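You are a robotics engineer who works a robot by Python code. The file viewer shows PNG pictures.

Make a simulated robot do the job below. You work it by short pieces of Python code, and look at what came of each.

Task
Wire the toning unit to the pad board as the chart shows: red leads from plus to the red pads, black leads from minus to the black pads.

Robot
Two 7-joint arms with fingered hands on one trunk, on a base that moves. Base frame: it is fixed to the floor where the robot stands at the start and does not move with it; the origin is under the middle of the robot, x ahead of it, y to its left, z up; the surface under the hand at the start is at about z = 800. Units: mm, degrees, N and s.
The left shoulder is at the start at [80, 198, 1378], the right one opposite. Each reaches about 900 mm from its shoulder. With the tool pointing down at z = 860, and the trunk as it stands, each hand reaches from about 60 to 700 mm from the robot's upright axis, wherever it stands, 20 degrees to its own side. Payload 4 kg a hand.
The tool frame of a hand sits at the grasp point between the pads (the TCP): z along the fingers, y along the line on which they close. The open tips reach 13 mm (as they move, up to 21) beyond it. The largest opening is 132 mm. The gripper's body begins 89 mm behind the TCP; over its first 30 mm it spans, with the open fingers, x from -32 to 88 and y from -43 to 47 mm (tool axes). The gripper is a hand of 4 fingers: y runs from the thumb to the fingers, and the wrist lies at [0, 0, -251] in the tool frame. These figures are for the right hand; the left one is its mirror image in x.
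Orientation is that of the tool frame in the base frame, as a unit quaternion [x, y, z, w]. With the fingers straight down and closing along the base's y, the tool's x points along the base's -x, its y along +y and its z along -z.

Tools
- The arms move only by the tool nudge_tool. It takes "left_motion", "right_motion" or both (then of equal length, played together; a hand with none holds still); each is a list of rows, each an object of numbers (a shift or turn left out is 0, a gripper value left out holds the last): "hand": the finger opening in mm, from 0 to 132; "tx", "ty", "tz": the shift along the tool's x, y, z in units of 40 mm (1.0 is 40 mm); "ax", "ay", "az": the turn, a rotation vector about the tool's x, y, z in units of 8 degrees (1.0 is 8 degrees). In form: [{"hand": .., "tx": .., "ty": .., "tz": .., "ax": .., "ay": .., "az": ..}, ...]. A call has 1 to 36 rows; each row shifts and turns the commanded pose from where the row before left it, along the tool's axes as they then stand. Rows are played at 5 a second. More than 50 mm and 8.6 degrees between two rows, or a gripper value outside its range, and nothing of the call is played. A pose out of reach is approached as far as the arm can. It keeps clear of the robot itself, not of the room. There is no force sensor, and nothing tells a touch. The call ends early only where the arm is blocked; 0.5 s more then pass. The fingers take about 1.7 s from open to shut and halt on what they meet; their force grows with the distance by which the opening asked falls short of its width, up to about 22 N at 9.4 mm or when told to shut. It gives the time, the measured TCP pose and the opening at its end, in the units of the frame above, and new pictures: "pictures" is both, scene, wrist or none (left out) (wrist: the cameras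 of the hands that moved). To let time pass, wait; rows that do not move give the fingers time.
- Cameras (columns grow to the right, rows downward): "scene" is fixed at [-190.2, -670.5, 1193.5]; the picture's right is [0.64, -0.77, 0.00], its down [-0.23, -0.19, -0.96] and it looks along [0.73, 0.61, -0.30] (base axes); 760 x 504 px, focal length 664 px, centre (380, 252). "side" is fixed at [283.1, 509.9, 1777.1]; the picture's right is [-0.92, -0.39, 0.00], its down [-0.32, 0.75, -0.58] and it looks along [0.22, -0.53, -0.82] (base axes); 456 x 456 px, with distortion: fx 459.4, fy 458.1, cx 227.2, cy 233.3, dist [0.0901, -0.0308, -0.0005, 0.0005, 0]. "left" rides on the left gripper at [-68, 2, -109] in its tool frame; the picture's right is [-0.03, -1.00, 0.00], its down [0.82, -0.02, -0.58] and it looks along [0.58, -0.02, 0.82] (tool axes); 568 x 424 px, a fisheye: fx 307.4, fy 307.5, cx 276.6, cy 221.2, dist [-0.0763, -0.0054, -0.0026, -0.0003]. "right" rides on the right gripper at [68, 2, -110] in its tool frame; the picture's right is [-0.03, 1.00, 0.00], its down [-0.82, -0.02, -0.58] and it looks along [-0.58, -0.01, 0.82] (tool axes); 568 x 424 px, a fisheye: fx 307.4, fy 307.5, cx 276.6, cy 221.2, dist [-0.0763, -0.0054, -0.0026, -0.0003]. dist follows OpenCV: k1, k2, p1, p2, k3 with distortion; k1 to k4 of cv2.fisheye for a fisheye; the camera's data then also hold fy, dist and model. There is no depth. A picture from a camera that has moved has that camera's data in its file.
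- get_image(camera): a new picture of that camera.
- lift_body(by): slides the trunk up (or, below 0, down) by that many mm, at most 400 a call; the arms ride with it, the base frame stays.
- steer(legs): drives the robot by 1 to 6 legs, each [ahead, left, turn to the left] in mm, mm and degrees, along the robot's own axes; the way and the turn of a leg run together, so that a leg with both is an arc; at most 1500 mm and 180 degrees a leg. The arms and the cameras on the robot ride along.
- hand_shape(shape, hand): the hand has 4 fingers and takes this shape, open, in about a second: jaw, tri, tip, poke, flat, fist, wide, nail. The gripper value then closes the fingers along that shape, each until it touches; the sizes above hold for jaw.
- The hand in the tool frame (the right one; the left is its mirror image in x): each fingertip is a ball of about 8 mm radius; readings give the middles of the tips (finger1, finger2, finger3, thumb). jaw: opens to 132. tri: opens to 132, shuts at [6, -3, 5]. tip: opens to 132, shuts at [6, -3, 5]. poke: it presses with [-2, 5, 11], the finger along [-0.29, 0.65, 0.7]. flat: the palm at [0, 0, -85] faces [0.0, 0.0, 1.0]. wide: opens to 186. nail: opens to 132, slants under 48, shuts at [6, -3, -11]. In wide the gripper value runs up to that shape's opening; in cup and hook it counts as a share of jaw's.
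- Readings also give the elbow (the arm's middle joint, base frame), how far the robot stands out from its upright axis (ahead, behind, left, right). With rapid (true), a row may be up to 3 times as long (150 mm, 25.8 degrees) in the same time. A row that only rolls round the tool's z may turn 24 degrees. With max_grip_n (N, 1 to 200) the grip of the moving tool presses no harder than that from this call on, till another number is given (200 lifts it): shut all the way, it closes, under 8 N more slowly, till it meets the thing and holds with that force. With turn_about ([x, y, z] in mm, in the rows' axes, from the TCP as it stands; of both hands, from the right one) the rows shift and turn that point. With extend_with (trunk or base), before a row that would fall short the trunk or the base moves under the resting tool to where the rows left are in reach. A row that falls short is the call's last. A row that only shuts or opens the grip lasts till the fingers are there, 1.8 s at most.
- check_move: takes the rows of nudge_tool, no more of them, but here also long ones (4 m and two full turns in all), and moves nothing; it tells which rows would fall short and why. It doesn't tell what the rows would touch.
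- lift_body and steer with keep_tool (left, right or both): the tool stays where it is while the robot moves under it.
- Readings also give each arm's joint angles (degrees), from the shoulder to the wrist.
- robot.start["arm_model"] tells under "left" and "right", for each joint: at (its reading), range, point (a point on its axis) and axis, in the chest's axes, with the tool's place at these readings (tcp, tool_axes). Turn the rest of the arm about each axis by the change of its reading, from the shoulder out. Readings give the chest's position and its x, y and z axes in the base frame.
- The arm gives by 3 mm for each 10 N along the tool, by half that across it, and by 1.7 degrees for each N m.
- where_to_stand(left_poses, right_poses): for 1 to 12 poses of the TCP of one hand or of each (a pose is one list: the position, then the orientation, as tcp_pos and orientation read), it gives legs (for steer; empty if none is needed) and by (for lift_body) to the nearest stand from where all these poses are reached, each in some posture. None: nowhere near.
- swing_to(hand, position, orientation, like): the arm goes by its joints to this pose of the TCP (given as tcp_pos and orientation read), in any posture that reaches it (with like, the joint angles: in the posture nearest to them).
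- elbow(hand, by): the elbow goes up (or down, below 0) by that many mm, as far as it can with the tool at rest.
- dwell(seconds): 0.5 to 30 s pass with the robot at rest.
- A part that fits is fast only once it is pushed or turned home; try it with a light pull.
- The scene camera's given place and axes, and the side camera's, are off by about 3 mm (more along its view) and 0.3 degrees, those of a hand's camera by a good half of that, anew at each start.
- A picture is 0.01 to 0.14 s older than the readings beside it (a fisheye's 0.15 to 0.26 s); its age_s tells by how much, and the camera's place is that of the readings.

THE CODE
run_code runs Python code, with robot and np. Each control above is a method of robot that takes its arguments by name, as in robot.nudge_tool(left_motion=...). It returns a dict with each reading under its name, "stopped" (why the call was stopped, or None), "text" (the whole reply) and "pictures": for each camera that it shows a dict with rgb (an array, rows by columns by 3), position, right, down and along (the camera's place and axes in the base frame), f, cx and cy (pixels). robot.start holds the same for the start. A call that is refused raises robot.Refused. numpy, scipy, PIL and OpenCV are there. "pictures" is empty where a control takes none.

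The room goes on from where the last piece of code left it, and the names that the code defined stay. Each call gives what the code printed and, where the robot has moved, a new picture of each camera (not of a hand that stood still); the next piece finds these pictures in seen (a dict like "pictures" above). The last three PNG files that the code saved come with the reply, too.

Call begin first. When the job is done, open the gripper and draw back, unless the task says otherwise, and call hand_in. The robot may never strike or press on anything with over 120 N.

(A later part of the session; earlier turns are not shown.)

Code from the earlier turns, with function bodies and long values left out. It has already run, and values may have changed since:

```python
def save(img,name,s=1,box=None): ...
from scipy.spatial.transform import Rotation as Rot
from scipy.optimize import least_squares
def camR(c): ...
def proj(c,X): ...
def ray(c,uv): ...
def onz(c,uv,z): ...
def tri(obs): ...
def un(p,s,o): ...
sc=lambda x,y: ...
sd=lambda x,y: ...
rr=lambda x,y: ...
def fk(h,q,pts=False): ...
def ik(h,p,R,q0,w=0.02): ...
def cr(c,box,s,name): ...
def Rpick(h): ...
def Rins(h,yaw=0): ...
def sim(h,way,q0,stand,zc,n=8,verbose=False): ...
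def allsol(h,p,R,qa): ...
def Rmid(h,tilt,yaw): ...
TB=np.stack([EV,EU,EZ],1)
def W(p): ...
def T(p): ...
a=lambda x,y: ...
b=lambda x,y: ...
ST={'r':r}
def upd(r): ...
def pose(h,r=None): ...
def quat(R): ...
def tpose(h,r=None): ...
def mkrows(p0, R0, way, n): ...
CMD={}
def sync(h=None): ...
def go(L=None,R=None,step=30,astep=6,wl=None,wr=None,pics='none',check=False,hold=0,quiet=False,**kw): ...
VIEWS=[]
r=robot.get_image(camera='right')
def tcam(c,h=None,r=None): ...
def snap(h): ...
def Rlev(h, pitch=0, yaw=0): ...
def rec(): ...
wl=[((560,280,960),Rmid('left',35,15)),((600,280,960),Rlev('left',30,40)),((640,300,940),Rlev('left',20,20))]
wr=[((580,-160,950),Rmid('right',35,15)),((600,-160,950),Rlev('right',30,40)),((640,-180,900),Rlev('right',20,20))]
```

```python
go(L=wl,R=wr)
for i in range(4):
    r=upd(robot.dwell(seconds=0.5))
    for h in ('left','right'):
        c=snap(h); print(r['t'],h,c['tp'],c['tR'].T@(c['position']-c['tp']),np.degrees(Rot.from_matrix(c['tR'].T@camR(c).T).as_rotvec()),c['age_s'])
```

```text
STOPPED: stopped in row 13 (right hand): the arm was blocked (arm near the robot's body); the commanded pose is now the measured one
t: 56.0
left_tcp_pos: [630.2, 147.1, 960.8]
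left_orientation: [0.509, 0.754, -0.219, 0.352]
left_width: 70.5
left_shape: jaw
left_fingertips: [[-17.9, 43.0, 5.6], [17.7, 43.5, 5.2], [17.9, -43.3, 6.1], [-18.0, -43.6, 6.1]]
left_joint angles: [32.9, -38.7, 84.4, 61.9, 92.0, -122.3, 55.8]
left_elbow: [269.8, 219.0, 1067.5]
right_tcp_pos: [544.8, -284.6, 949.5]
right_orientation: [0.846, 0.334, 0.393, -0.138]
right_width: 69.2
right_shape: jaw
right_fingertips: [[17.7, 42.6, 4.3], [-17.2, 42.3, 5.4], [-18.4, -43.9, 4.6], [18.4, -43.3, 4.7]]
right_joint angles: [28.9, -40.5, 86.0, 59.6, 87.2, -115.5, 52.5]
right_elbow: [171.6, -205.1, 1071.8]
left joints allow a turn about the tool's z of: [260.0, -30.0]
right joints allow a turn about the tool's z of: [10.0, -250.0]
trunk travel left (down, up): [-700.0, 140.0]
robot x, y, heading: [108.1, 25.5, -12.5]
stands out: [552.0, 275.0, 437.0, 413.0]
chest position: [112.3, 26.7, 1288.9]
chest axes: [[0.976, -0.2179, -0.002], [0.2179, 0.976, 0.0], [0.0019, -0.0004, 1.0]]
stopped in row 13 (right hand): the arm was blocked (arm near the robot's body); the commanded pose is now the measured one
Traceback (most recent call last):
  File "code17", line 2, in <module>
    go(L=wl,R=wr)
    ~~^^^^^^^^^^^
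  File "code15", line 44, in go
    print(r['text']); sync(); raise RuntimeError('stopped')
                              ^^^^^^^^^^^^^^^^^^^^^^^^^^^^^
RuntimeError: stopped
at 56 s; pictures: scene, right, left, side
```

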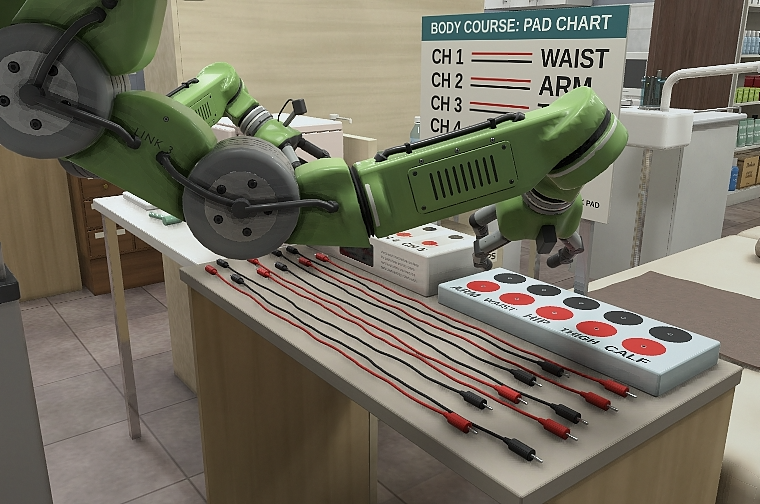

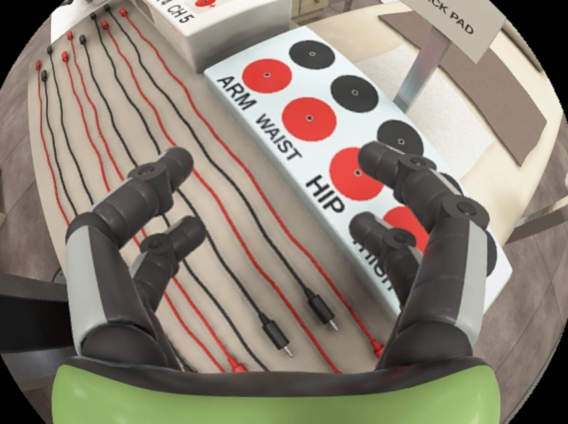

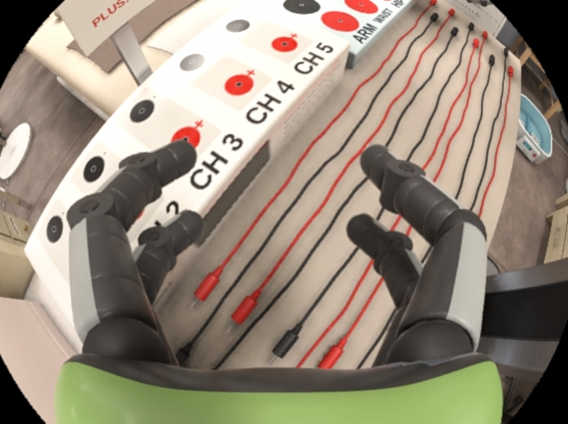

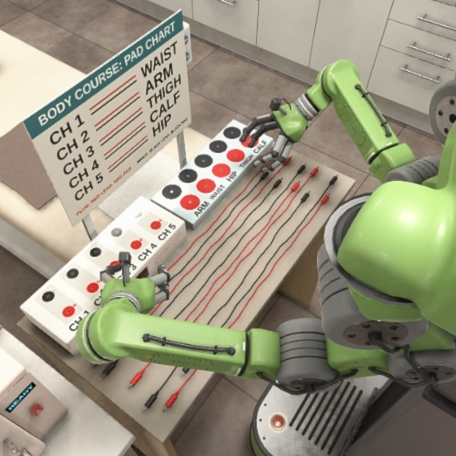

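```python
r=upd(robot.lift_body(by=45))
r=upd(robot.steer(legs=[[-50,0,0]])); sync()
print(r['robot x, y, heading'],CMD['left'][0],CMD['right'][0])
go(L=wl[1:],R=wr[1:],step=20,astep=4)
for i in range(4):
    r=upd(robot.dwell(seconds=0.5))
    for h in ('left','right'):
        c=snap(h); print(r['t'],h,c['tp'],c['tR'].T@(c['position']-c['tp']),np.degrees(Rot.from_matrix(c['tR'].T@camR(c).T).as_rotvec()),c['age_s'])
```

```text
[58.0, 37.8, -12.5] [ 527.94  280.31 1005.9 ] [ 538.18 -160.42  997.2 ]
left at [643.  299.5 939.3] err [ 3.  -0.5 -0.7] [-0.   0.3  0.2] w 70.5 q [25, -34, 61, 64, 77, -56, 35] zc 1332.5
right at [ 644.4 -180.3  898. ] err [ 4.4 -0.3 -2. ] [ 0.2  0.2 -0. ] w 69.2 q [21, -33, 58, 59, 80, -49, 26] zc 1332.5
62.0 left [643.12 299.5  939.4 ] [ -68.67    1.89 -109.44] [-27.29  27.97 -88.39] 0.221
62.0 right [ 644.32 -180.42  898.2 ] [  68.5    -0.63 -111.16] [-27.51 -27.98  88.41] 0.208
62.5 left [643.02 299.47 939.4 ] [ -68.68    2.03 -109.42] [-27.29  27.97 -88.39] 0.199
62.5 right [ 644.23 -180.44  898.3 ] [  68.4    -0.63 -111.12] [-27.5  -27.98  88.42] 0.22
63.0 left [643.02 299.47 939.4 ] [ -68.68    2.03 -109.42] [-27.29  27.97 -88.39] 0.211
63.0 right [ 644.32 -180.42  898.3 ] [  68.37   -0.64 -111.22] [-27.5  -27.98  88.41] 0.198
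63.5 left [643.02 299.47 939.4 ] [ -68.68    2.03 -109.42] [-27.29  27.97 -88.39] 0.222
63.5 right [ 644.32 -180.42  898.3 ] [  68.37   -0.64 -111.22] [-27.5  -27.98  88.42] 0.21
at 64 s; pictures: scene, right, left, side
```

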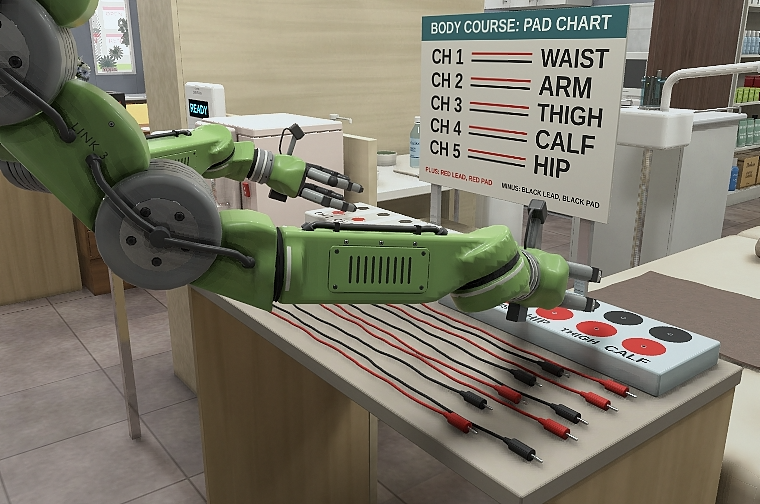

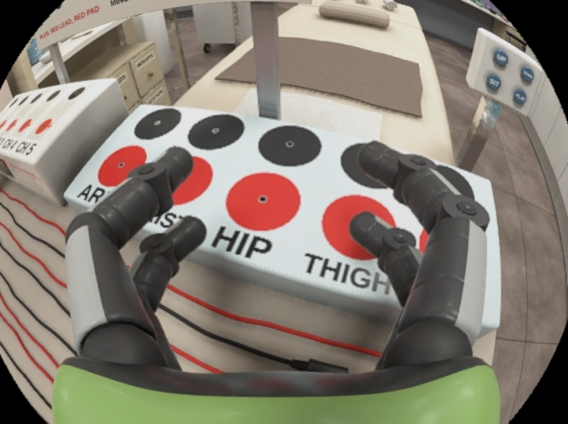

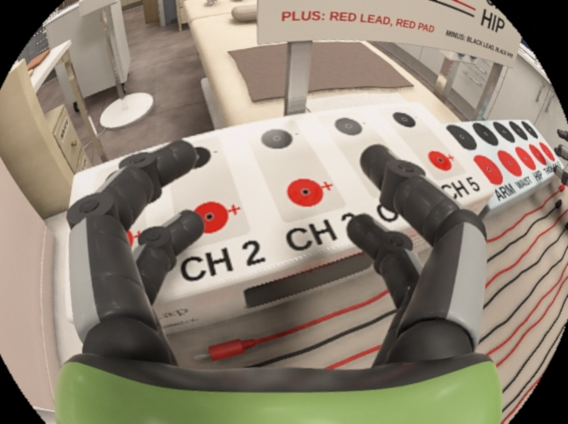

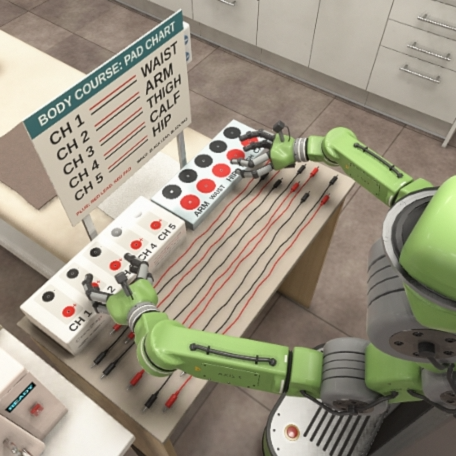

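```python
VIEWS=[]
def rec():
    upd(robot.dwell(seconds=0.5))
    for h in ('left','right'): VIEWS.append(snap(h))
rec()
seq=[(((690,380,950),Rlev('left',20,10)),((690,-260,905),Rlev('right',20,15))),
     (((720,330,930),Rlev('left',10,15)),((730,-220,890),Rlev('right',10,20))),
     (((700,260,960),Rlev('left',35,25)),((700,-150,920),Rlev('right',35,25))),
     (((730,190,930),Rlev('left',15,30)),((730,-90,890),Rlev('right',15,30))),
     (((690,150,930),Rlev('left',20,35)),((690,-40,900),Rlev('right',20,35))),
     (((690,240,950),Rlev('left',45,55)),((690,-130,910),Rlev('right',45,55))),
     (((680,300,940),Rmid('left',30,20)),((680,-190,900),Rmid('right',30,20))),
     (((660,300,930),Rpick('left')),((660,-120,890),Rpick('right'))),
     ]
for l,rr_ in seq:
    go(L=l,R=rr_,step=25,astep=5); rec()
```

```text
left at [693.2 380.5 949.9] err [ 3.2  0.5 -0.1] [-0.3  0.3 -0.1] w 70.5 q [28, -22, 59, 55, 71, -50, 40] zc 1333.1
right at [ 691.1 -260.5  903.6] err [ 1.1 -0.5 -1.4] [0.2 0.4 0.1] w 69.2 q [28, -18, 54, 49, 80, -51, 27] zc 1333.1
left at [723.  329.5 930.3] err [ 3.  -0.5  0.3] [-0.1  0.3  0.4] w 70.5 q [22, -12, 42, 54, 92, -43, 15] zc 1333.1
right at [ 732.8 -220.2  886.9] err [ 2.8 -0.2 -3.1] [0.2 0.2 0.2] w 69.2 q [23, -2, 34, 44, 104, -49, 3] zc 1333.1
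left at [702.8 260.4 958.6] err [ 2.8  0.4 -1.4] [0.1 0.2 0.2] w 70.5 q [14, -21, 70, 50, 56, -68, 61] zc 1333.1
right at [ 702.9 -148.6  917.6] err [ 2.9  1.4 -2.4] [-0.  -0.1  0. ] w 69.2 q [13, -21, 68, 44, 56, -60, 54] zc 1333.1
left at [734.4 190.4 930.1] err [4.4 0.4 0.1] [-0.4  0.2  0. ] w 70.5 q [9, -11, 46, 50, 84, -47, 24] zc 1333.0
right at [732.1 -89.3 887. ] err [ 2.1  0.7 -3. ] [-0.1  0.2  0.1] w 69.2 q [9, -7, 41, 46, 91, -44, 14] zc 1333.0
left at [692.6 149.6 928.7] err [ 2.6 -0.4 -1.3] [0.2 0.1 0.2] w 70.5 q [6, -20, 55, 55, 75, -52, 34] zc 1333.0
right at [692.1 -40.9 898.4] err [ 2.1 -0.9 -1.6] [-0.   0.4  0.2] w 69.2 q [4, -19, 52, 50, 78, -48, 27] zc 1333.0
left at [694.4 240.9 950. ] err [4.4 0.9 0. ] [-0.1  0.1 -0.1] w 70.5 q [17, 2, 61, 35, 74, -100, 50] zc 1332.3
right at [ 692.8 -128.9  908.2] err [ 2.8  1.1 -1.8] [0.3 0.4 0.2] w 69.2 q [16, 2, 58, 32, 71, -93, 43] zc 1332.3
left at [683.9 301.4 938.1] err [ 3.9  1.4 -1.9] [-0.1  0.5 -0.2] w 70.5 q [19, 20, 53, 23, 69, -117, 43] zc 1333.4
right at [ 683.9 -190.3  898. ] err [ 3.9 -0.3 -2. ] [0.2 0.1 0.1] w 69.2 q [18, 20, 50, 21, 65, -109, 37] zc 1333.4
left at [662.6 299.6 928.6] err [ 2.6 -0.4 -1.4] [-0.1  0.4  0.2] w 70.5 q [6, 19, 54, 27, 44, -126, 39] zc 1332.6
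right at [ 662.4 -118.1  886.7] err [ 2.4  1.9 -3.3] [ 0.2  0.  -0.3] w 69.2 q [-3, 18, 53, 23, 39, -116, 42] zc 1332.6
at 82 s; pictures: scene, right, left, side
```

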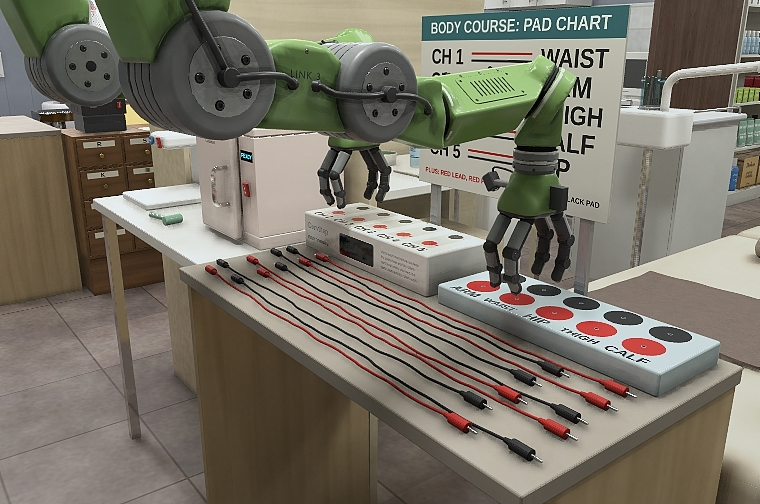

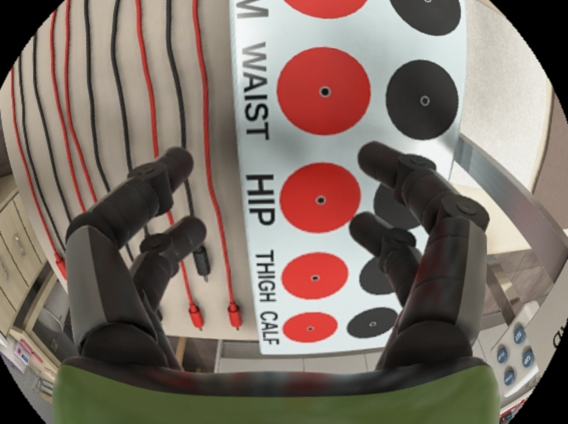

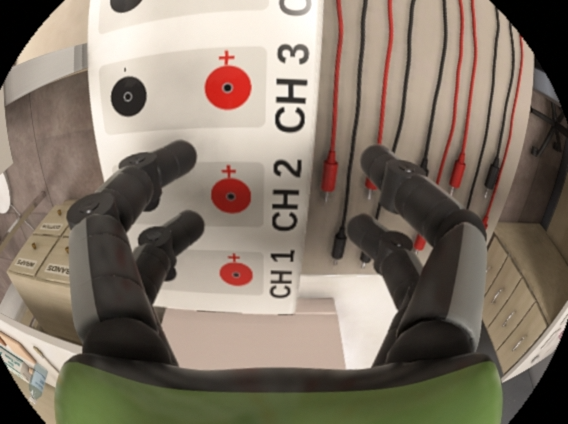

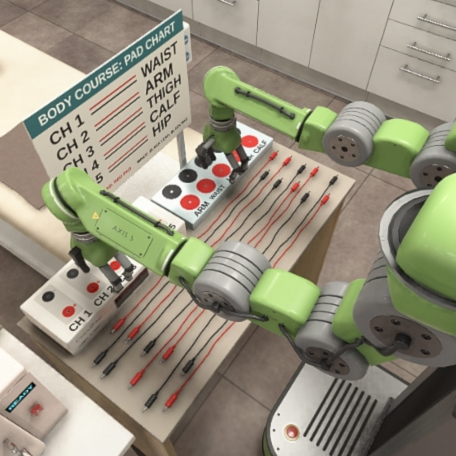

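```python
from scipy import ndimage as ndi
NAMES=['1','2','3','4','5','ARM','WAIST','HIP','THIGH','CALF']
SOCK={}
for i,n in enumerate(NAMES):
    u=401-70*i if i<5 else -10-70*(i-5); z=871 if i<5 else 831
    SOCK[n+'r']=np.array([693.,u,z]); SOCK[n+'b']=np.array([755.,u,z])
def samp(c,X,order=1):
    sh=X.shape[:-1]; uv=proj(c,X.reshape(-1,3))
    out=np.stack([ndi.map_coordinates(c['rgb'][...,k].astype(np.float32),[uv[:,1],uv[:,0]],order=order,mode='constant',cval=0) for k in range(3)],-1)
    return out.reshape(sh+(3,))
def ortho(c,cen,half=(40,40),res=0.25,order=3):
    # picture up = +v, picture left = +u
    dv=np.arange(half[0],-half[0]-1e-6,-res); du=np.arange(half[1],-half[1]-1e-6,-res)
    X=np.zeros((len(dv),len(du),3)); X[...,0]=cen[0]+dv[:,None]; X[...,1]=cen[1]+du[None]; X[...,2]=cen[2]
    return np.clip(samp(c,X,order),0,255).astype(np.uint8)
def fitdisc(c,cen,rad,red,it=4,win=6):
    cen=np.array(cen,float); th=np.linspace(0,2*np.pi,72,endpoint=False); dirs=np.stack([np.cos(th),np.sin(th),0*th],1)
    for k in range(it):
        w=win if k<2 else 3.5
        rs=np.arange(rad-w,rad+w,0.2); X=cen+dirs[:,None]*rs[None,:,None]
        im=samp(c,X); g=im[...,1]
        a=g[:,:4].mean(1); b=g[:,-4:].mean(1)
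        ok=(b-a>50)&(b>140)
        if red: ok&=(im[:,:4,0].mean(1)-a>50)
        if ok.sum()<30: return None
        fr=np.clip((g-a[:,None])/np.maximum(b-a,1)[:,None],0,1); re=rs[-1]+.1-fr.sum(1)*.2
        pts=(dirs*re[:,None])[ok,:2]
        s=least_squares(lambda x:np.linalg.norm(pts-x[:2],axis=1)-x[2],[0,0,rad],loss='soft_l1',f_scale=.2)
        cen[:2]+=s.x[:2]
    return cen,s.x[2],ok.sum(),np.median(np.abs(s.fun))
OBS=[]
for i,c in enumerate(VIEWS):
    s=''
    for n,X in SOCK.items():
        uv=proj(c,X)[0]
        if not(15<uv[0]<553 and 15<uv[1]<360) or np.linalg.norm(X-c['position'])>300: continue
        f=fitdisc(c,X,13 if n[0].isdigit() else 26,n[-1]=='r')
        if f and f[2]>=58 and f[3]<0.35:
            OBS.append((i,n,proj(c,f[0])[0])); s+=f' {n}:{(f[0]-X)[:2].round(1)} r{f[1]:.1f}'
    print(i,c['h'],s)
save(np.hstack([ortho(VIEWS[-2],SOCK['3r'],(30,30),.1),ortho(VIEWS[-1],SOCK['WAISTr'],(30,30),.1)]),'a.png')
```

```text
0 left  3r:[ 4.2 -3.9] r13.2 3b:[ 5.5 -4.2] r13.3 4b:[ 5.6 -5.6] r13.2 5r:[ 4.1 -6.8] r13.0
1 right  ARMr:[-0.9  2.1] r26.3 WAISTb:[-0.6  1.5] r26.3 HIPr:[-1.1  1.1] r26.5 HIPb:[-0.6  1. ] r26.5
2 left  1r:[ 3.4 -2.4] r13.0 1b:[ 4.2 -2.6] r13.0 2r:[ 3.2 -2.9] r13.0 2b:[ 4.  -3.1] r13.1
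3 right  WAISTb:[-0.5 -0.3] r25.9 THIGHb:[-0.3  0.6] r26.2 CALFr:[-0.1  0.9] r26.3 CALFb:[-0.3  0.9] r26.2
4 left  2r:[ 2.8 -4.1] r13.2 2b:[ 4.3 -4.3] r13.3 5r:[ 2.  -8.2] r12.9
5 right  ARMr:[-0.5  1.4] r26.1 THIGHb:[-0.4  0.3] r26.5
6 left  3r:[ 1.2 -2.5] r13.1 3b:[ 1.9 -2.7] r13.2 4b:[ 1.5 -3.3] r13.1 5b:[ 1.5 -4.2] r13.1
7 right  WAISTb:[-2.1  1.9] r26.3 HIPr:[-2.5  1.8] r26.3 HIPb:[-2.3  1.7] r26.4
8 left  2b:[ 3.5 -1.8] r12.9 4b:[ 2.9 -4.7] r13.3
9 right  5r:[0.9 3.9] r12.8 5b:[1.7 4.2] r12.8 WAISTb:[0.7 2.2] r26.4
10 left  2b:[ 3.9 -2.7] r13.1 4r:[ 2.4 -4.9] r13.2
11 right  5b:[0.8 3.1] r12.9 ARMr:[-0.8  1.8] r26.5 ARMb:[-0.4  1.8] r26.4 WAISTr:[-0.9  1.4] r26.5 THIGHb:[-0.5 -0. ] r26.5
12 left  3r:[ 0.1 -3.2] r13.1 3b:[ 0.4 -3.4] r13.0 4r:[-0.1 -3.7] r13.0 4b:[ 0.3 -3.8] r13.1 5r:[-0.2 -4. ] r13.0 5b:[ 0.3 -4.3] r13.0
13 right  ARMr:[-0.6  1. ] r26.3 ARMb:[-0.5  0.9] r26.3 WAISTr:[-0.6  0.9] r26.3 WAISTb:[-0.5  0.9] r26.3 HIPr:[-0.7  0.7] r26.3
14 left  1r:[ 0.5 -3.8] r12.9 2r:[ 0.3 -3.7] r12.9 3r:[ 0.1 -3.8] r13.0 3b:[ 0.3 -4. ] r13.0 4r:[-0.1 -4. ] r12.9 4b:[ 0.1 -4.2] r13.0
15 right  WAISTr:[-2.5 -0.8] r26.3 WAISTb:[-2.4 -0.8] r26.3 HIPr:[-2.7 -0.8] r26.3 HIPb:[-2.5 -0.9] r26.4 THIGHr:[-2.8 -0.9] r26.3 CALFr:[-2.9 -1. ] r26.3
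16 left  1r:[ 0.2 -1.1] r12.9 3r:[-0.  -1.3] r13.0 3b:[ 0.4 -1.3] r13.0
17 right  WAISTr:[-2.  -0.4] r26.4 WAISTb:[-2.  -0.6] r26.3 HIPr:[-2.3 -0.5] r26.3 THIGHr:[-2.5 -0.6] r26.3 CALFr:[-2.7 -0.7] r26.2
at 82 s; pictures: a.png
```

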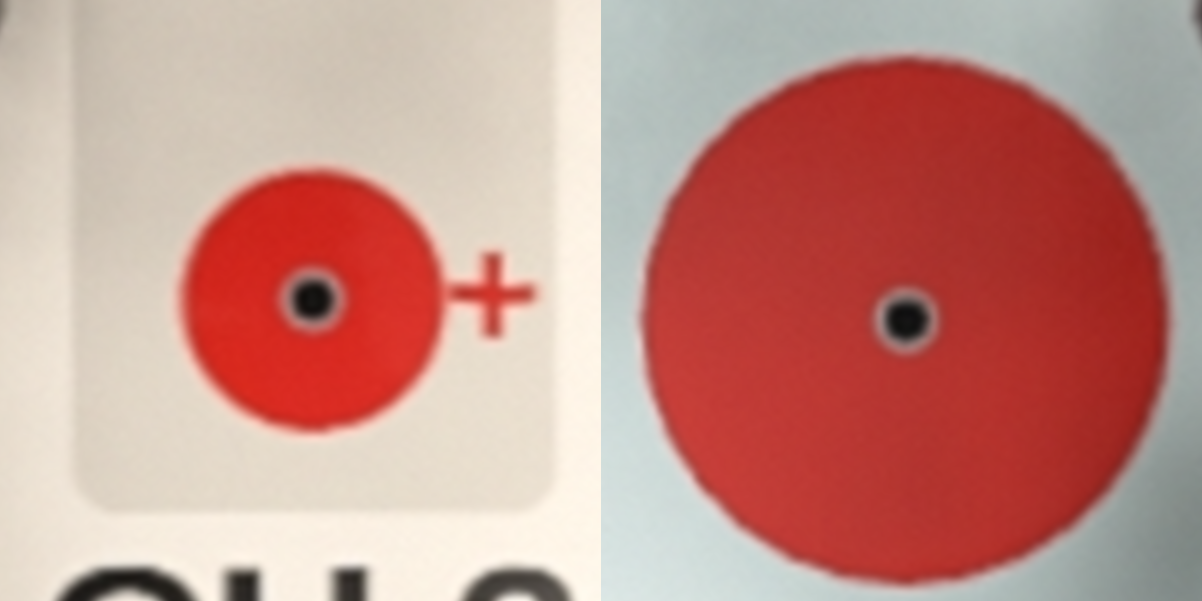

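```python
def grid(x):
    G={}
    for i,n in enumerate(NAMES):
        g=x[:5] if i<5 else x[5:10]; k=i%5-2
        a=np.radians(g[3]); ev=np.array([np.cos(a),np.sin(a),0]); eu=np.array([-np.sin(a),np.cos(a),0])
        G[n+'r']=g[:3]-eu*k*x[10]; G[n+'b']=G[n+'r']+ev*g[4]
    return G
def setcam(c,p,R):
    c=dict(c); c['position']=p; c['right'],c['down'],c['along']=R[:,0],R[:,1],R[:,2]; return c
def adj(c,d):
    R=camR(c).T; return setcam(c,c['position']+R@d[:3],R@Rot.from_rotvec(np.radians(d[3:6])).as_matrix())
MN={}
for h in ('left','right'):
    cs=[c for c in VIEWS if c['h']==h]
    ps=np.array([c['tR'].T@(c['position']-c['tp']) for c in cs]); Rs=Rot.from_matrix([c['tR'].T@camR(c).T for c in cs])
    MN[h]=(ps.mean(0),Rs.mean().as_matrix()); print(h,ps.mean(0),ps.std(0),np.degrees((Rs*Rs.mean().inv()).as_rotvec()).std(0))
def bundle(src,perview):
    nv=len(VIEWS)
    def cams(x):
        out=[]
        for i,c in enumerate(VIEWS):
            h=c['h']
            if src=='tcp': c=setcam(c,c['tp']+c['tR']@MN[h][0],c['tR']@MN[h][1])
            c=adj(c,x[11:17] if h=='left' else x[17:23])
            if perview: c=adj(c,x[23+6*i:29+6*i])
            out.append(c)
        return out
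    def f(x):
        G=grid(x); cs=cams(x)
        res=[(proj(cs[i],G[n])[0]-uv)/0.15 for i,n,uv in OBS]
        pr=[x[11:23]/np.tile([2,2,2,.2,.2,.2],2),[(x[10]-70)/.01]]
        if perview: pr.append(x[23:]/np.tile([.6,.6,.6,.1,.1,.1],nv))
        return np.concatenate(res+pr)
    x0=np.r_[693,261,871,0,62,693,-150,831,0,62,70,np.zeros(12+(6*nv if perview else 0))]
    s=least_squares(f,x0); e=s.fun[:2*len(OBS)]*.15
    print(src,perview,'rms px',e.std().round(3),s.x[:11],s.x[11:17],s.x[17:23]); return s
s1=bundle('cam',False); s2=bundle('tcp',False); s3=bundle('cam',True); print(s3.x[23:].reshape(-1,6))
```

```text
left [ -68.82    1.37 -109.16] [0.8  1.06 0.8 ] [0.08 0.09 0.1 ]
right [  68.5     1.19 -109.47] [0.5  0.99 0.97] [0.09 0.07 0.08]
cam False rms px 0.722 [ 691.9   258.14  875.35   -0.2    62.01  691.71 -149.98  832.47   -0.17   62.27   70.05] [ 0.35  0.47 -3.61 -0.17  0.13  0.04] [ 0.96  1.07 -1.6   0.3  -0.01  0.01]
tcp False rms px 0.65 [ 692.45  261.29  872.32   -0.35   62.2   692.04 -150.78  832.3     0.17   62.03   70.02] [-1.89  2.81 -1.   -0.12  0.04  0.26] [ 1.92 -0.42 -1.16 -0.17 -0.13 -0.19]
cam True rms px 0.045 [ 692.87  259.61  873.61   -0.16   62.08  691.6  -150.22  832.81   -0.18   62.     70.  ] [-0.88  1.29 -1.6  -0.14 -0.   -0.  ] [ 0.96  0.24 -1.47  0.03  0.    0.1 ]
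[[ 0.39  0.21  0.32 -0.05 -0.03  0.05]
 [-0.08 -0.56  0.86  0.01  0.04 -0.01]
 [ 0.16 -0.22 -0.72 -0.    0.05 -0.01]
 [-0.12  0.33 -1.39  0.02 -0.06  0.07]
 [-0.76 -0.14  0.36 -0.   -0.04 -0.06]
 [-0.6  -0.21  0.42  0.02 -0.01  0.01]
 [ 0.46 -0.63  0.35  0.05  0.   -0.03]
 [ 0.94 -0.57  0.28  0.05  0.09 -0.03]
 [-0.37  0.23  0.69  0.01 -0.01 -0.06]
 [ 0.39  0.74 -0.64 -0.05 -0.01  0.01]
 [-0.88  0.86  0.02 -0.06 -0.03  0.  ]
 [ 0.45  0.09  0.55  0.01  0.    0.02]
 [-0.02 -0.38 -0.27  0.04 -0.    0.03]
 [-0.69  0.61 -0.16 -0.04 -0.06  0.03]
 [ 0.22  0.64 -0.66 -0.03  0.02 -0.02]
 [-0.05 -0.84 -0.16  0.04 -0.02 -0.02]
 [ 0.72 -0.45 -0.23  0.01  0.03  0.09]
 [-0.15  0.44  0.11 -0.05  0.03 -0.06]]
at 82 s; pictures: none, as the robot has not moved
```

```python
SOCK=grid(s3.x); MC={'left':s3.x[11:17],'right':s3.x[17:23]}
def snap(h):
    c=tcam(robot.get_image(camera=h)['pictures'][h],h)
    if h in MC:
        c0=c; c2=setcam(c,c['tp']+c['tR']@MN[h][0],c['tR']@MN[h][1])
        Rm=Rot.from_matrix([camR(c0).T,camR(c2).T]).mean().as_matrix()
        c=adj(setcam(c,(c0['position']+c2['position'])/2,Rm),MC[h])
    return c
# camera in tool frame (calibrated)
CT={}
for h in MN:
    R=MN[h][1]; CT[h]=(MN[h][0]+R@MC[h][:3],R@Rot.from_rotvec(np.radians(MC[h][3:])).as_matrix())
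def toolof(c):
    R=camR(c).T@CT[c['h']][1].T; return c['position']-R@CT[c['h']][0],R
# re-base the tracked command
CMD['left']=(CMD['left'][0]+[3.2,0.3,-0.8],CMD['left'][1]); CMD['right']=(CMD['right'][0]+[2.6,0.3,-2.3],CMD['right'][1])
go(L=[((540,340,930),None),((510,400,890),None)],R=[((540,-200,900),None),((510,-290,890),None)],wl=110,wr=110,hold=4)
cl,cr_=snap('left'),snap('right')
save(np.hstack([ortho(cl,(520,380,806),(130,90),.25),ortho(cr_,(520,-280,806),(130,90),.25)]),'a.png')
```

```text
left at [510.9 398.2 889.8] err [ 0.9 -1.8 -0.2] [-0.1  0.4  0.2] w 108.7 q [22, -19, 75, 48, 48, -131, 26] zc 1326.9
right at [ 511.5 -289.8  889.8] err [ 1.5  0.2 -0.2] [ 0.2  0.1 -0.1] w 109.9 q [20, -22, 81, 44, 46, -128, 25] zc 1326.9
at 85 s; pictures: scene, right, left, side, a.png
```

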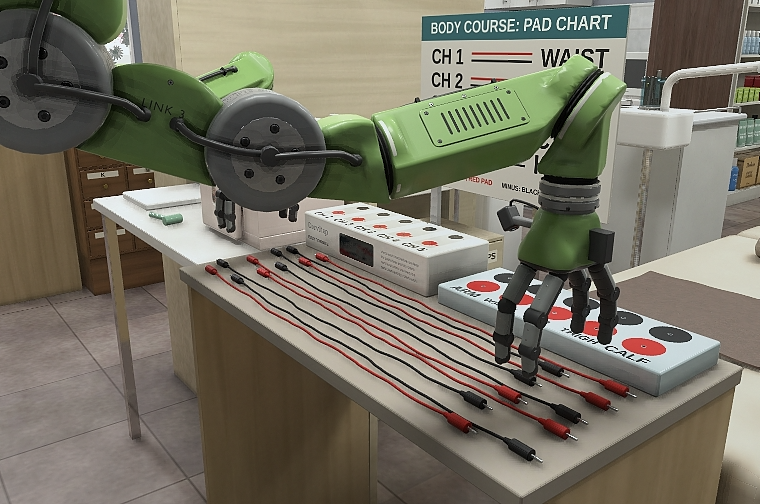

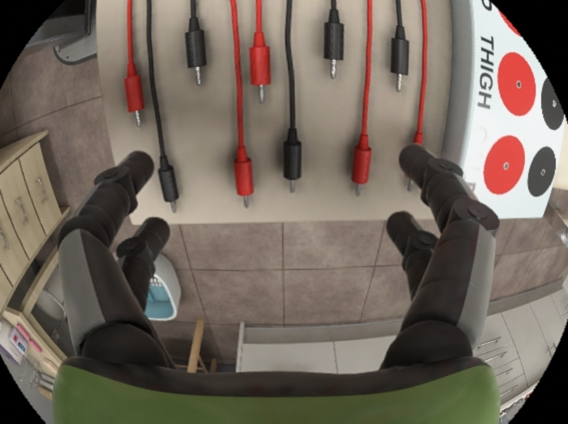

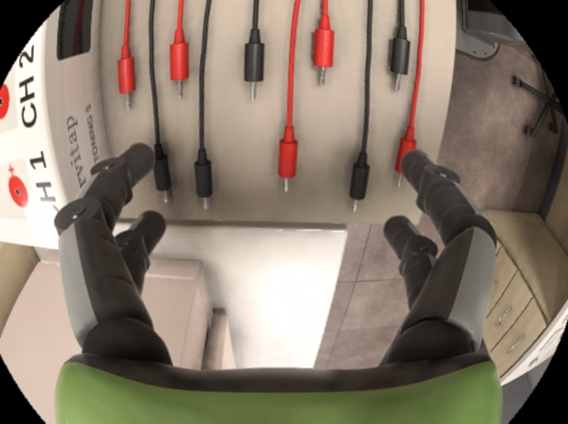

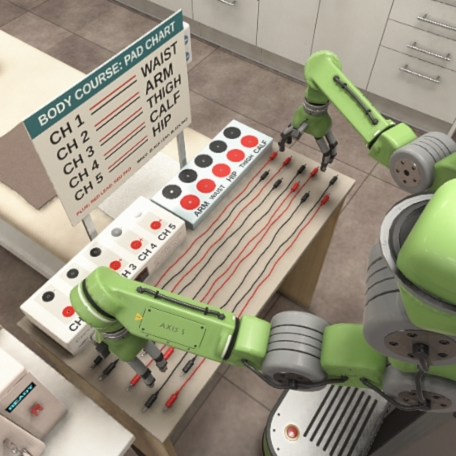

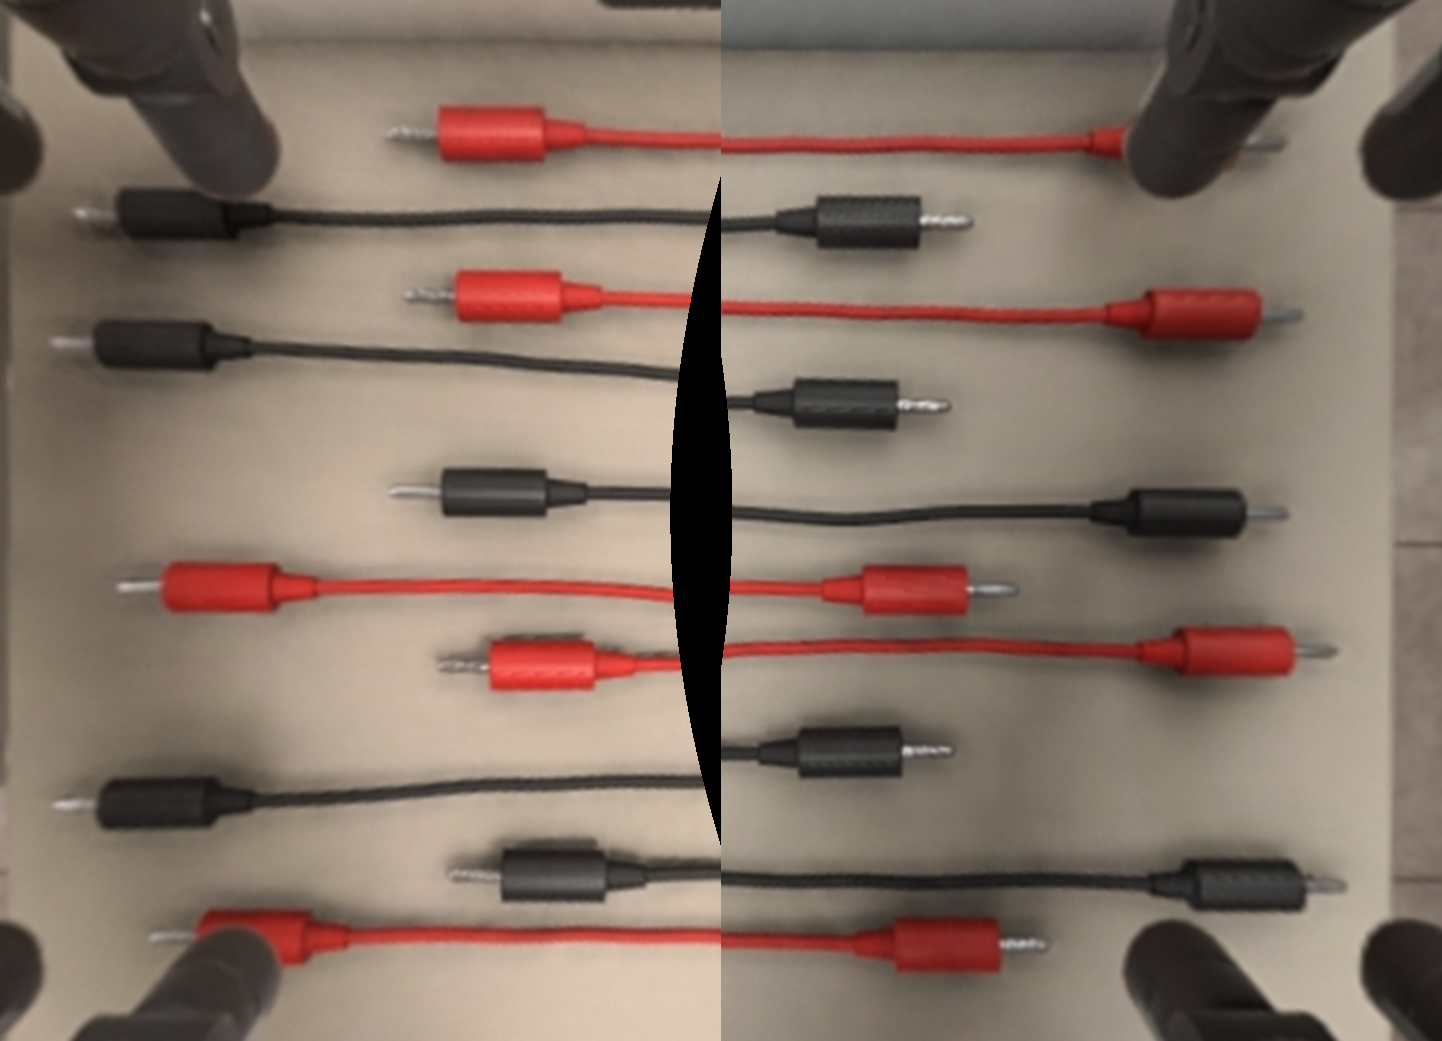

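```python
PR,PL,PIN=6.0,26.0,13.0
def basis(a):
    a=a/np.linalg.norm(a); b=np.cross(a,[0.3,0.2,0.9] if abs(a[2])<.8 else [1,0,0.]); b/=np.linalg.norm(b); return a,b,np.cross(a,b)
def outline(c,F,a,r0,r1,s0,s1,n=14,arcs=(True,True)):
    # silhouette points of a frustum from s0 to s1 along a (s=0 at front face, + toward pin); returns 3D pts and image normals
    a=a/np.linalg.norm(a); w=c['position']-F; wp=w-a*(w@a); d=np.linalg.norm(wp); e1=wp/d; e2=np.cross(a,e1)
    pts=[];out=[];kind=[]
    for sg in (1,-1):
        for t in np.linspace(0.04,.96,n):
            s=s0+(s1-s0)*t; r=r0+(r1-r0)*t; cs=r/d; nn=e1*cs+sg*e2*np.sqrt(1-cs*cs)
            pts.append(F+a*s+nn*r); out.append(nn); kind.append(0)
    for k,(s,r,sg) in enumerate(((s0,r0,-1),(s1,r1,1))):
        if not arcs[k]: continue
        face=(w@a-s)*sg>0
        for ph in np.radians([-75,-62,-50,-38,38,50,62,75]):
            nn=(-e1 if face else e1)*np.cos(ph)+e2*np.sin(ph); X=F+a*s+nn*r; tg=np.cross(a,nn); v=X-c['position']; o=np.cross(tg,v); o/=np.linalg.norm(o)
            if o@a*sg<0: o=-o
            pts.append(X); out.append(o); kind.append(1+k)
    pts=np.array(pts); uv=proj(c,pts); nu=proj(c,pts+np.array(out)*.2)-uv; nu/=np.linalg.norm(nu,axis=1)[:,None]
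    return uv,nu,np.array(kind)
def edge(c,uv,nu,win,minc=25):
    ts=np.arange(-win,win+.01,.25); P_=uv[:,None]+nu[:,None]*ts[None,:,None]
    if 'f32' not in c: c['f32']=c['rgb'].astype(np.float32)
    im=np.stack([ndi.map_coordinates(c['f32'][...,k],[P_[...,1],P_[...,0]],order=1,mode='nearest') for k in range(3)],-1)
    g=np.linalg.norm(ndi.gaussian_filter1d(im,2.0,axis=1,order=1,mode='nearest'),axis=2)*4
    k=np.clip(g.argmax(1),1,len(ts)-2); i=np.arange(len(uv)); y0,y1,y2=g[i,k-1],g[i,k],g[i,k+1]
    t=ts[k]+.25*np.clip(.5*(y0-y2)/np.minimum(y0-2*y1+y2,-1e-6),-1,1)
    return uv+nu*t[:,None],(y1>minc)&(k>1)&(k<len(ts)-2),y1
def fit_table_plug(cs,F,yaw,freez=False,wins=(7,5,3,2.5)):
    x=np.array([F[0],F[1],F[2],yaw],float)
    ax=lambda x:np.array([np.cos(np.radians(x[3])),np.sin(np.radians(x[3])),0])
    for w in wins:
        E=[]
        for c in cs:
            uv,nu,kd=outline(c,x[:3],ax(x),PR,PR,-PL,0); E.append(edge(c,uv,nu,w))
        def f(y):
            o=[]
            for c,(e,ok,_) in zip(cs,E):
                uv,nu,kd=outline(c,y[:3],ax(y),PR,PR,-PL,0); o.append((((e-uv)*nu).sum(1))*ok)
            return np.r_[np.concatenate(o),(y[2]-F[2])*(0.01 if freez else 30)]
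        s=least_squares(f,x,loss='soft_l1',f_scale=.3); x=s.x
    return x,np.sqrt(np.mean(s.fun**2))
LP={1:(416,405),2:(431,332),3:(449,431),4:(484,335),5:(503,415),6:(527,347),7:(564,432),8:(576,343),9:(596,426),10:(617,347)}
RP={1:(414,-247),2:(429,-321),3:(462,-222),4:(487,-319),5:(502,-239),6:(522,-307),7:(549,-221),8:(571,-310),9:(594,-227),10:(614,-305)}
vl=[cl];vr=[cr_]
for dv,du in [(-50,10),(40,15),(0,-50)]:
    go(L=((510+dv,400+du,890),None),R=((510+dv,-290-du,890),None),quiet=True,hold=1); vl.append(snap('left')); vr.append(snap('right'))
for k in [3,4,5,6,7,8]:
    print(k,*fit_table_plug(vl,(LP[k][0],LP[k][1]+13,806),90,True),*fit_table_plug(vr,(RP[k][0],RP[k][1]-13,806),-90,True))
```

```text
3 [447.18 445.95 801.56  91.48] 0.5954610554576261 [ 460.74 -235.19  803.7   -88.94] 0.7431811414310852
4 [483.03 347.82 803.08  90.13] 0.9045806722131153 [ 486.28 -331.2   804.34  -89.18] 0.6683130627649007
5 [502.57 428.35 804.6   89.73] 0.6945270699573082 [ 501.77 -251.36  803.69  -90.11] 0.6605141257466035
6 [526.85 359.58 804.67  89.43] 0.7119807258397477 [ 521.1  -319.5   804.3   -90.35] 0.6457633874847186
7 [563.62 443.51 807.25  88.57] 0.4957500837035687 [ 548.34 -234.08  804.48  -91.86] 0.6431441792607797
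8 [575.76 355.87 805.83  89.81] 0.6892508610281441 [ 571.34 -323.12  803.81  -90.85] 0.5742646363844651
at 90 s; pictures: scene, right, left, side
```

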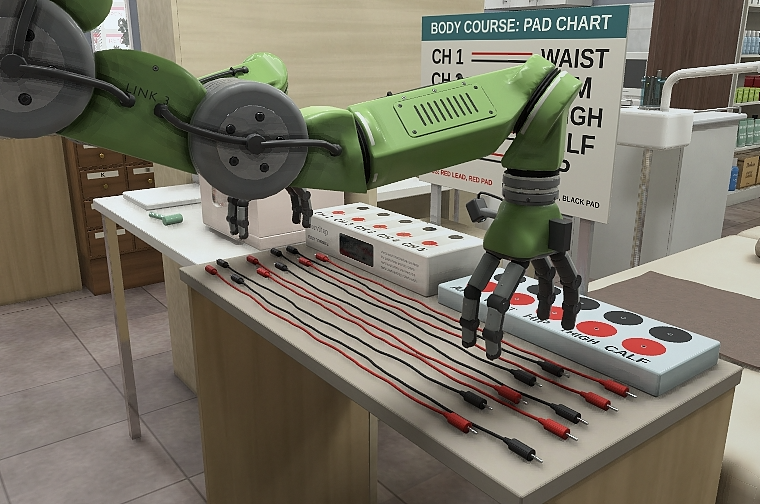

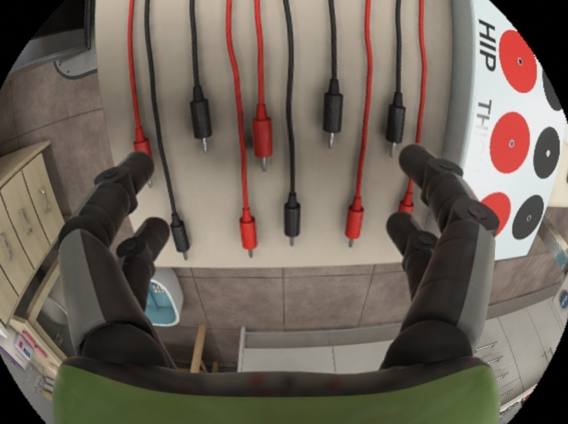

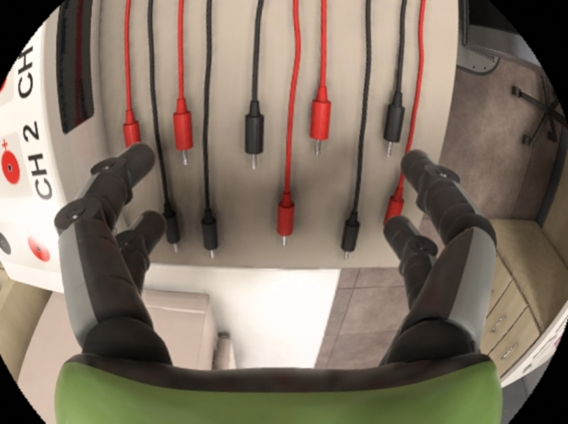

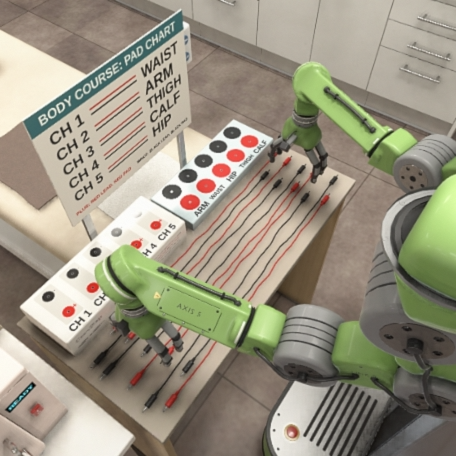

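```python
ZP=804.3
SG={'right':1,'left':-1}
def Rz(a): return Rot.from_euler('z',a,degrees=True).as_matrix()
def grasp_pose(h,F,yaw,back=19,dz=2.3,alpha=0):
    a=np.array([np.cos(np.radians(yaw)),np.sin(np.radians(yaw)),0])
    R=Rz(yaw+90*SG[h])@Rmid(h,-alpha,0)
    G=np.array([F[0],F[1],ZP+dz])-a*back
    return G-R@np.array([-18.*SG[h],0,5]),R
def est_tool(h):
    c=snap(h); return c,toolof(c)
PLUG={'left':np.array([448,445,ZP,91.]),'right':np.array([461,-235,ZP,-89.])}
def hover(dz,hs=('left','right'),**kw):
    a={}
    for h in hs:
        p,R=grasp_pose(h,PLUG[h][:3],PLUG[h][3]); a['L' if h=='left' else 'R']=(p+[0,0,dz],R)
    return go(**a,**kw)
def refine(hs=('left','right')):
    out={}
    for h in hs:
        c,(p,R)=est_tool(h); x,e=fit_table_plug([c],PLUG[h][:3],PLUG[h][3])
        d=p-CMD[h][0]; print(h,'plug',x,round(e,2),'tool-cmd',d)
        x[:2]-=d[:2]; x[2]=ZP; PLUG[h]=x; out[h]=c
    return out
hover(70,wl=50,wr=50,quiet=True); hover(30,hold=2,quiet=True)
cs=refine()
hover(18,wl=22,wr=22,hold=4); 
cs={h:snap(h) for h in SG}
save(np.hstack([cs[h]['rgb'][90:330,160:400] for h in ('left','right')]),'a.png',3)
print(ST['r']['left_fingertips'],ST['r']['right_fingertips'])
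```

```text
STOPPED: stopped in row 3 (right hand): the arm was blocked (arm near the robot's body); the commanded pose is now the measured one
t: 91.3
left_tcp_pos: [544.0, 275.2, 883.0]
left_orientation: [0.776, 0.631, -0.004, 0.0]
left_width: 59.5
left_shape: jaw
left_fingertips: [[-17.9, 35.2, 5.5], [17.9, 35.4, 4.0], [18.0, -34.8, 4.5], [-18.4, -40.2, 4.9]]
left_joint angles: [22.8, -33.7, 86.7, 50.2, 47.3, -129.9, 25.0]
left_elbow: [243.5, 226.1, 1099.1]
right_tcp_pos: [423.1, -309.7, 884.6]
right_orientation: [0.778, 0.629, 0.0, 0.0]
right_width: 60.5
right_shape: jaw
right_fingertips: [[18.1, 36.2, 5.3], [-18.0, 36.6, 6.1], [-17.3, -35.4, 5.0], [18.2, -39.8, 5.0]]
right_joint angles: [10.2, -36.8, 84.3, 57.9, 49.1, -133.1, 38.4]
right_elbow: [138.5, -191.4, 1092.9]
left joints allow a turn about the tool's z of: [220.0, -150.0]
right joints allow a turn about the tool's z of: [30.0, -230.0]
trunk travel left (down, up): [-722.0, 118.0]
robot x, y, heading: [58.4, 37.7, -12.5]
stands out: [497.0, 275.0, 398.0, 321.0]
chest position: [64.3, 35.5, 1313.5]
chest axes: [[0.976, -0.2179, -0.003], [0.2179, 0.976, 0.0005], [0.0028, -0.0011, 1.0]]
stopped in row 3 (right hand): the arm was blocked (arm near the robot's body); the commanded pose is now the measured one
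Traceback (most recent call last):
  File "code24", line 25, in <module>
    hover(70,wl=50,wr=50,quiet=True); hover(30,hold=2,quiet=True)
    ~~~~~^^^^^^^^^^^^^^^^^^^^^^^^^^^
  File "code24", line 17, in hover
    return go(**a,**kw)
  File "code15", line 44, in go
    print(r['text']); sync(); raise RuntimeError('stopped')
                              ^^^^^^^^^^^^^^^^^^^^^^^^^^^^^
RuntimeError: stopped
at 91 s; pictures: scene, right, left, side
```

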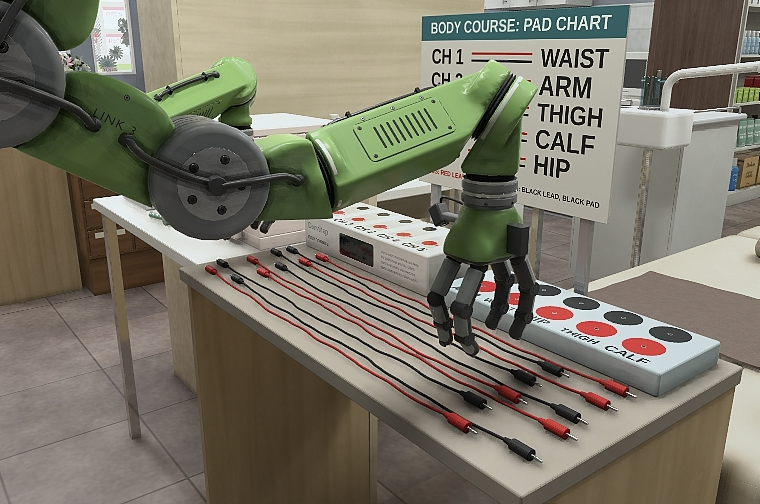

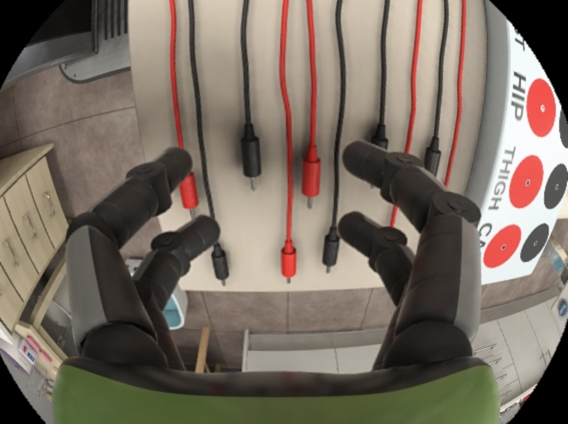

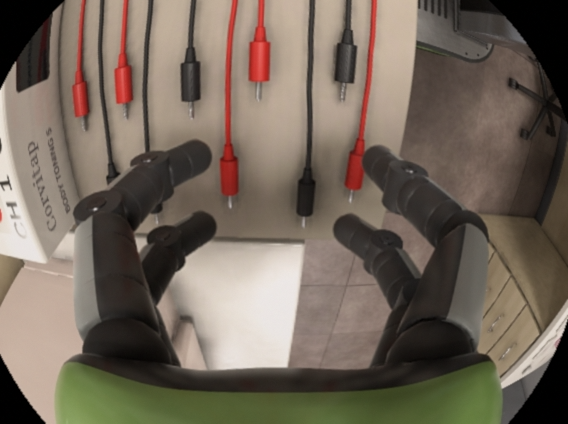

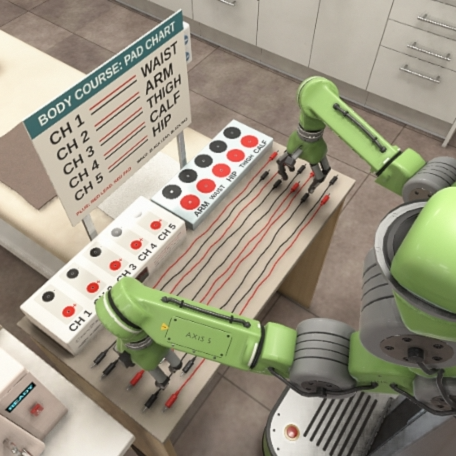

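```python
r=upd(robot.lift_body(by=55,keep_tool='both'))
print(r['chest position'],r['left_joint angles'],r['right_joint angles'],r['left_elbow'],r['right_elbow'])
for h in SG:
    r=upd(robot.elbow(hand=h,by=-30)); print(r['text'].split('\n')[-1],r[h+'_joint angles'],r[h+'_elbow'],r['chest position'])
def resync():
    upd(robot.dwell(seconds=0.5))
    for h in SG:
        CMD[h]=toolof(snap(h))
resync()
```

```text
[62.2, 37.3, 1330.5] [22.8, -34.0, 85.8, 48.3, 44.2, -125.0, 21.9] [10.3, -36.9, 83.1, 56.4, 45.8, -128.1, 35.0] [241.2, 224.3, 1116.3] [133.8, -189.7, 1106.9]
chest axes: [[0.976, -0.218, -0.0014], [0.218, 0.976, -0.0001], [0.0014, -0.0002, 1.0]] [10.3, -33.8, 78.2, 64.0, 52.9, -138.5, 42.0] [141.6, -191.4, 1073.3] [62.1, 37.6, 1308.7]
chest axes: [[0.976, -0.218, -0.0014], [0.218, 0.976, -0.0001], [0.0014, -0.0002, 1.0]] [22.8, -36.5, 93.4, 43.8, 44.7, -125.9, 22.5] [240.5, 224.2, 1113.1] [62.1, 37.6, 1308.9]
at 96 s; pictures: scene, right, left, side
```

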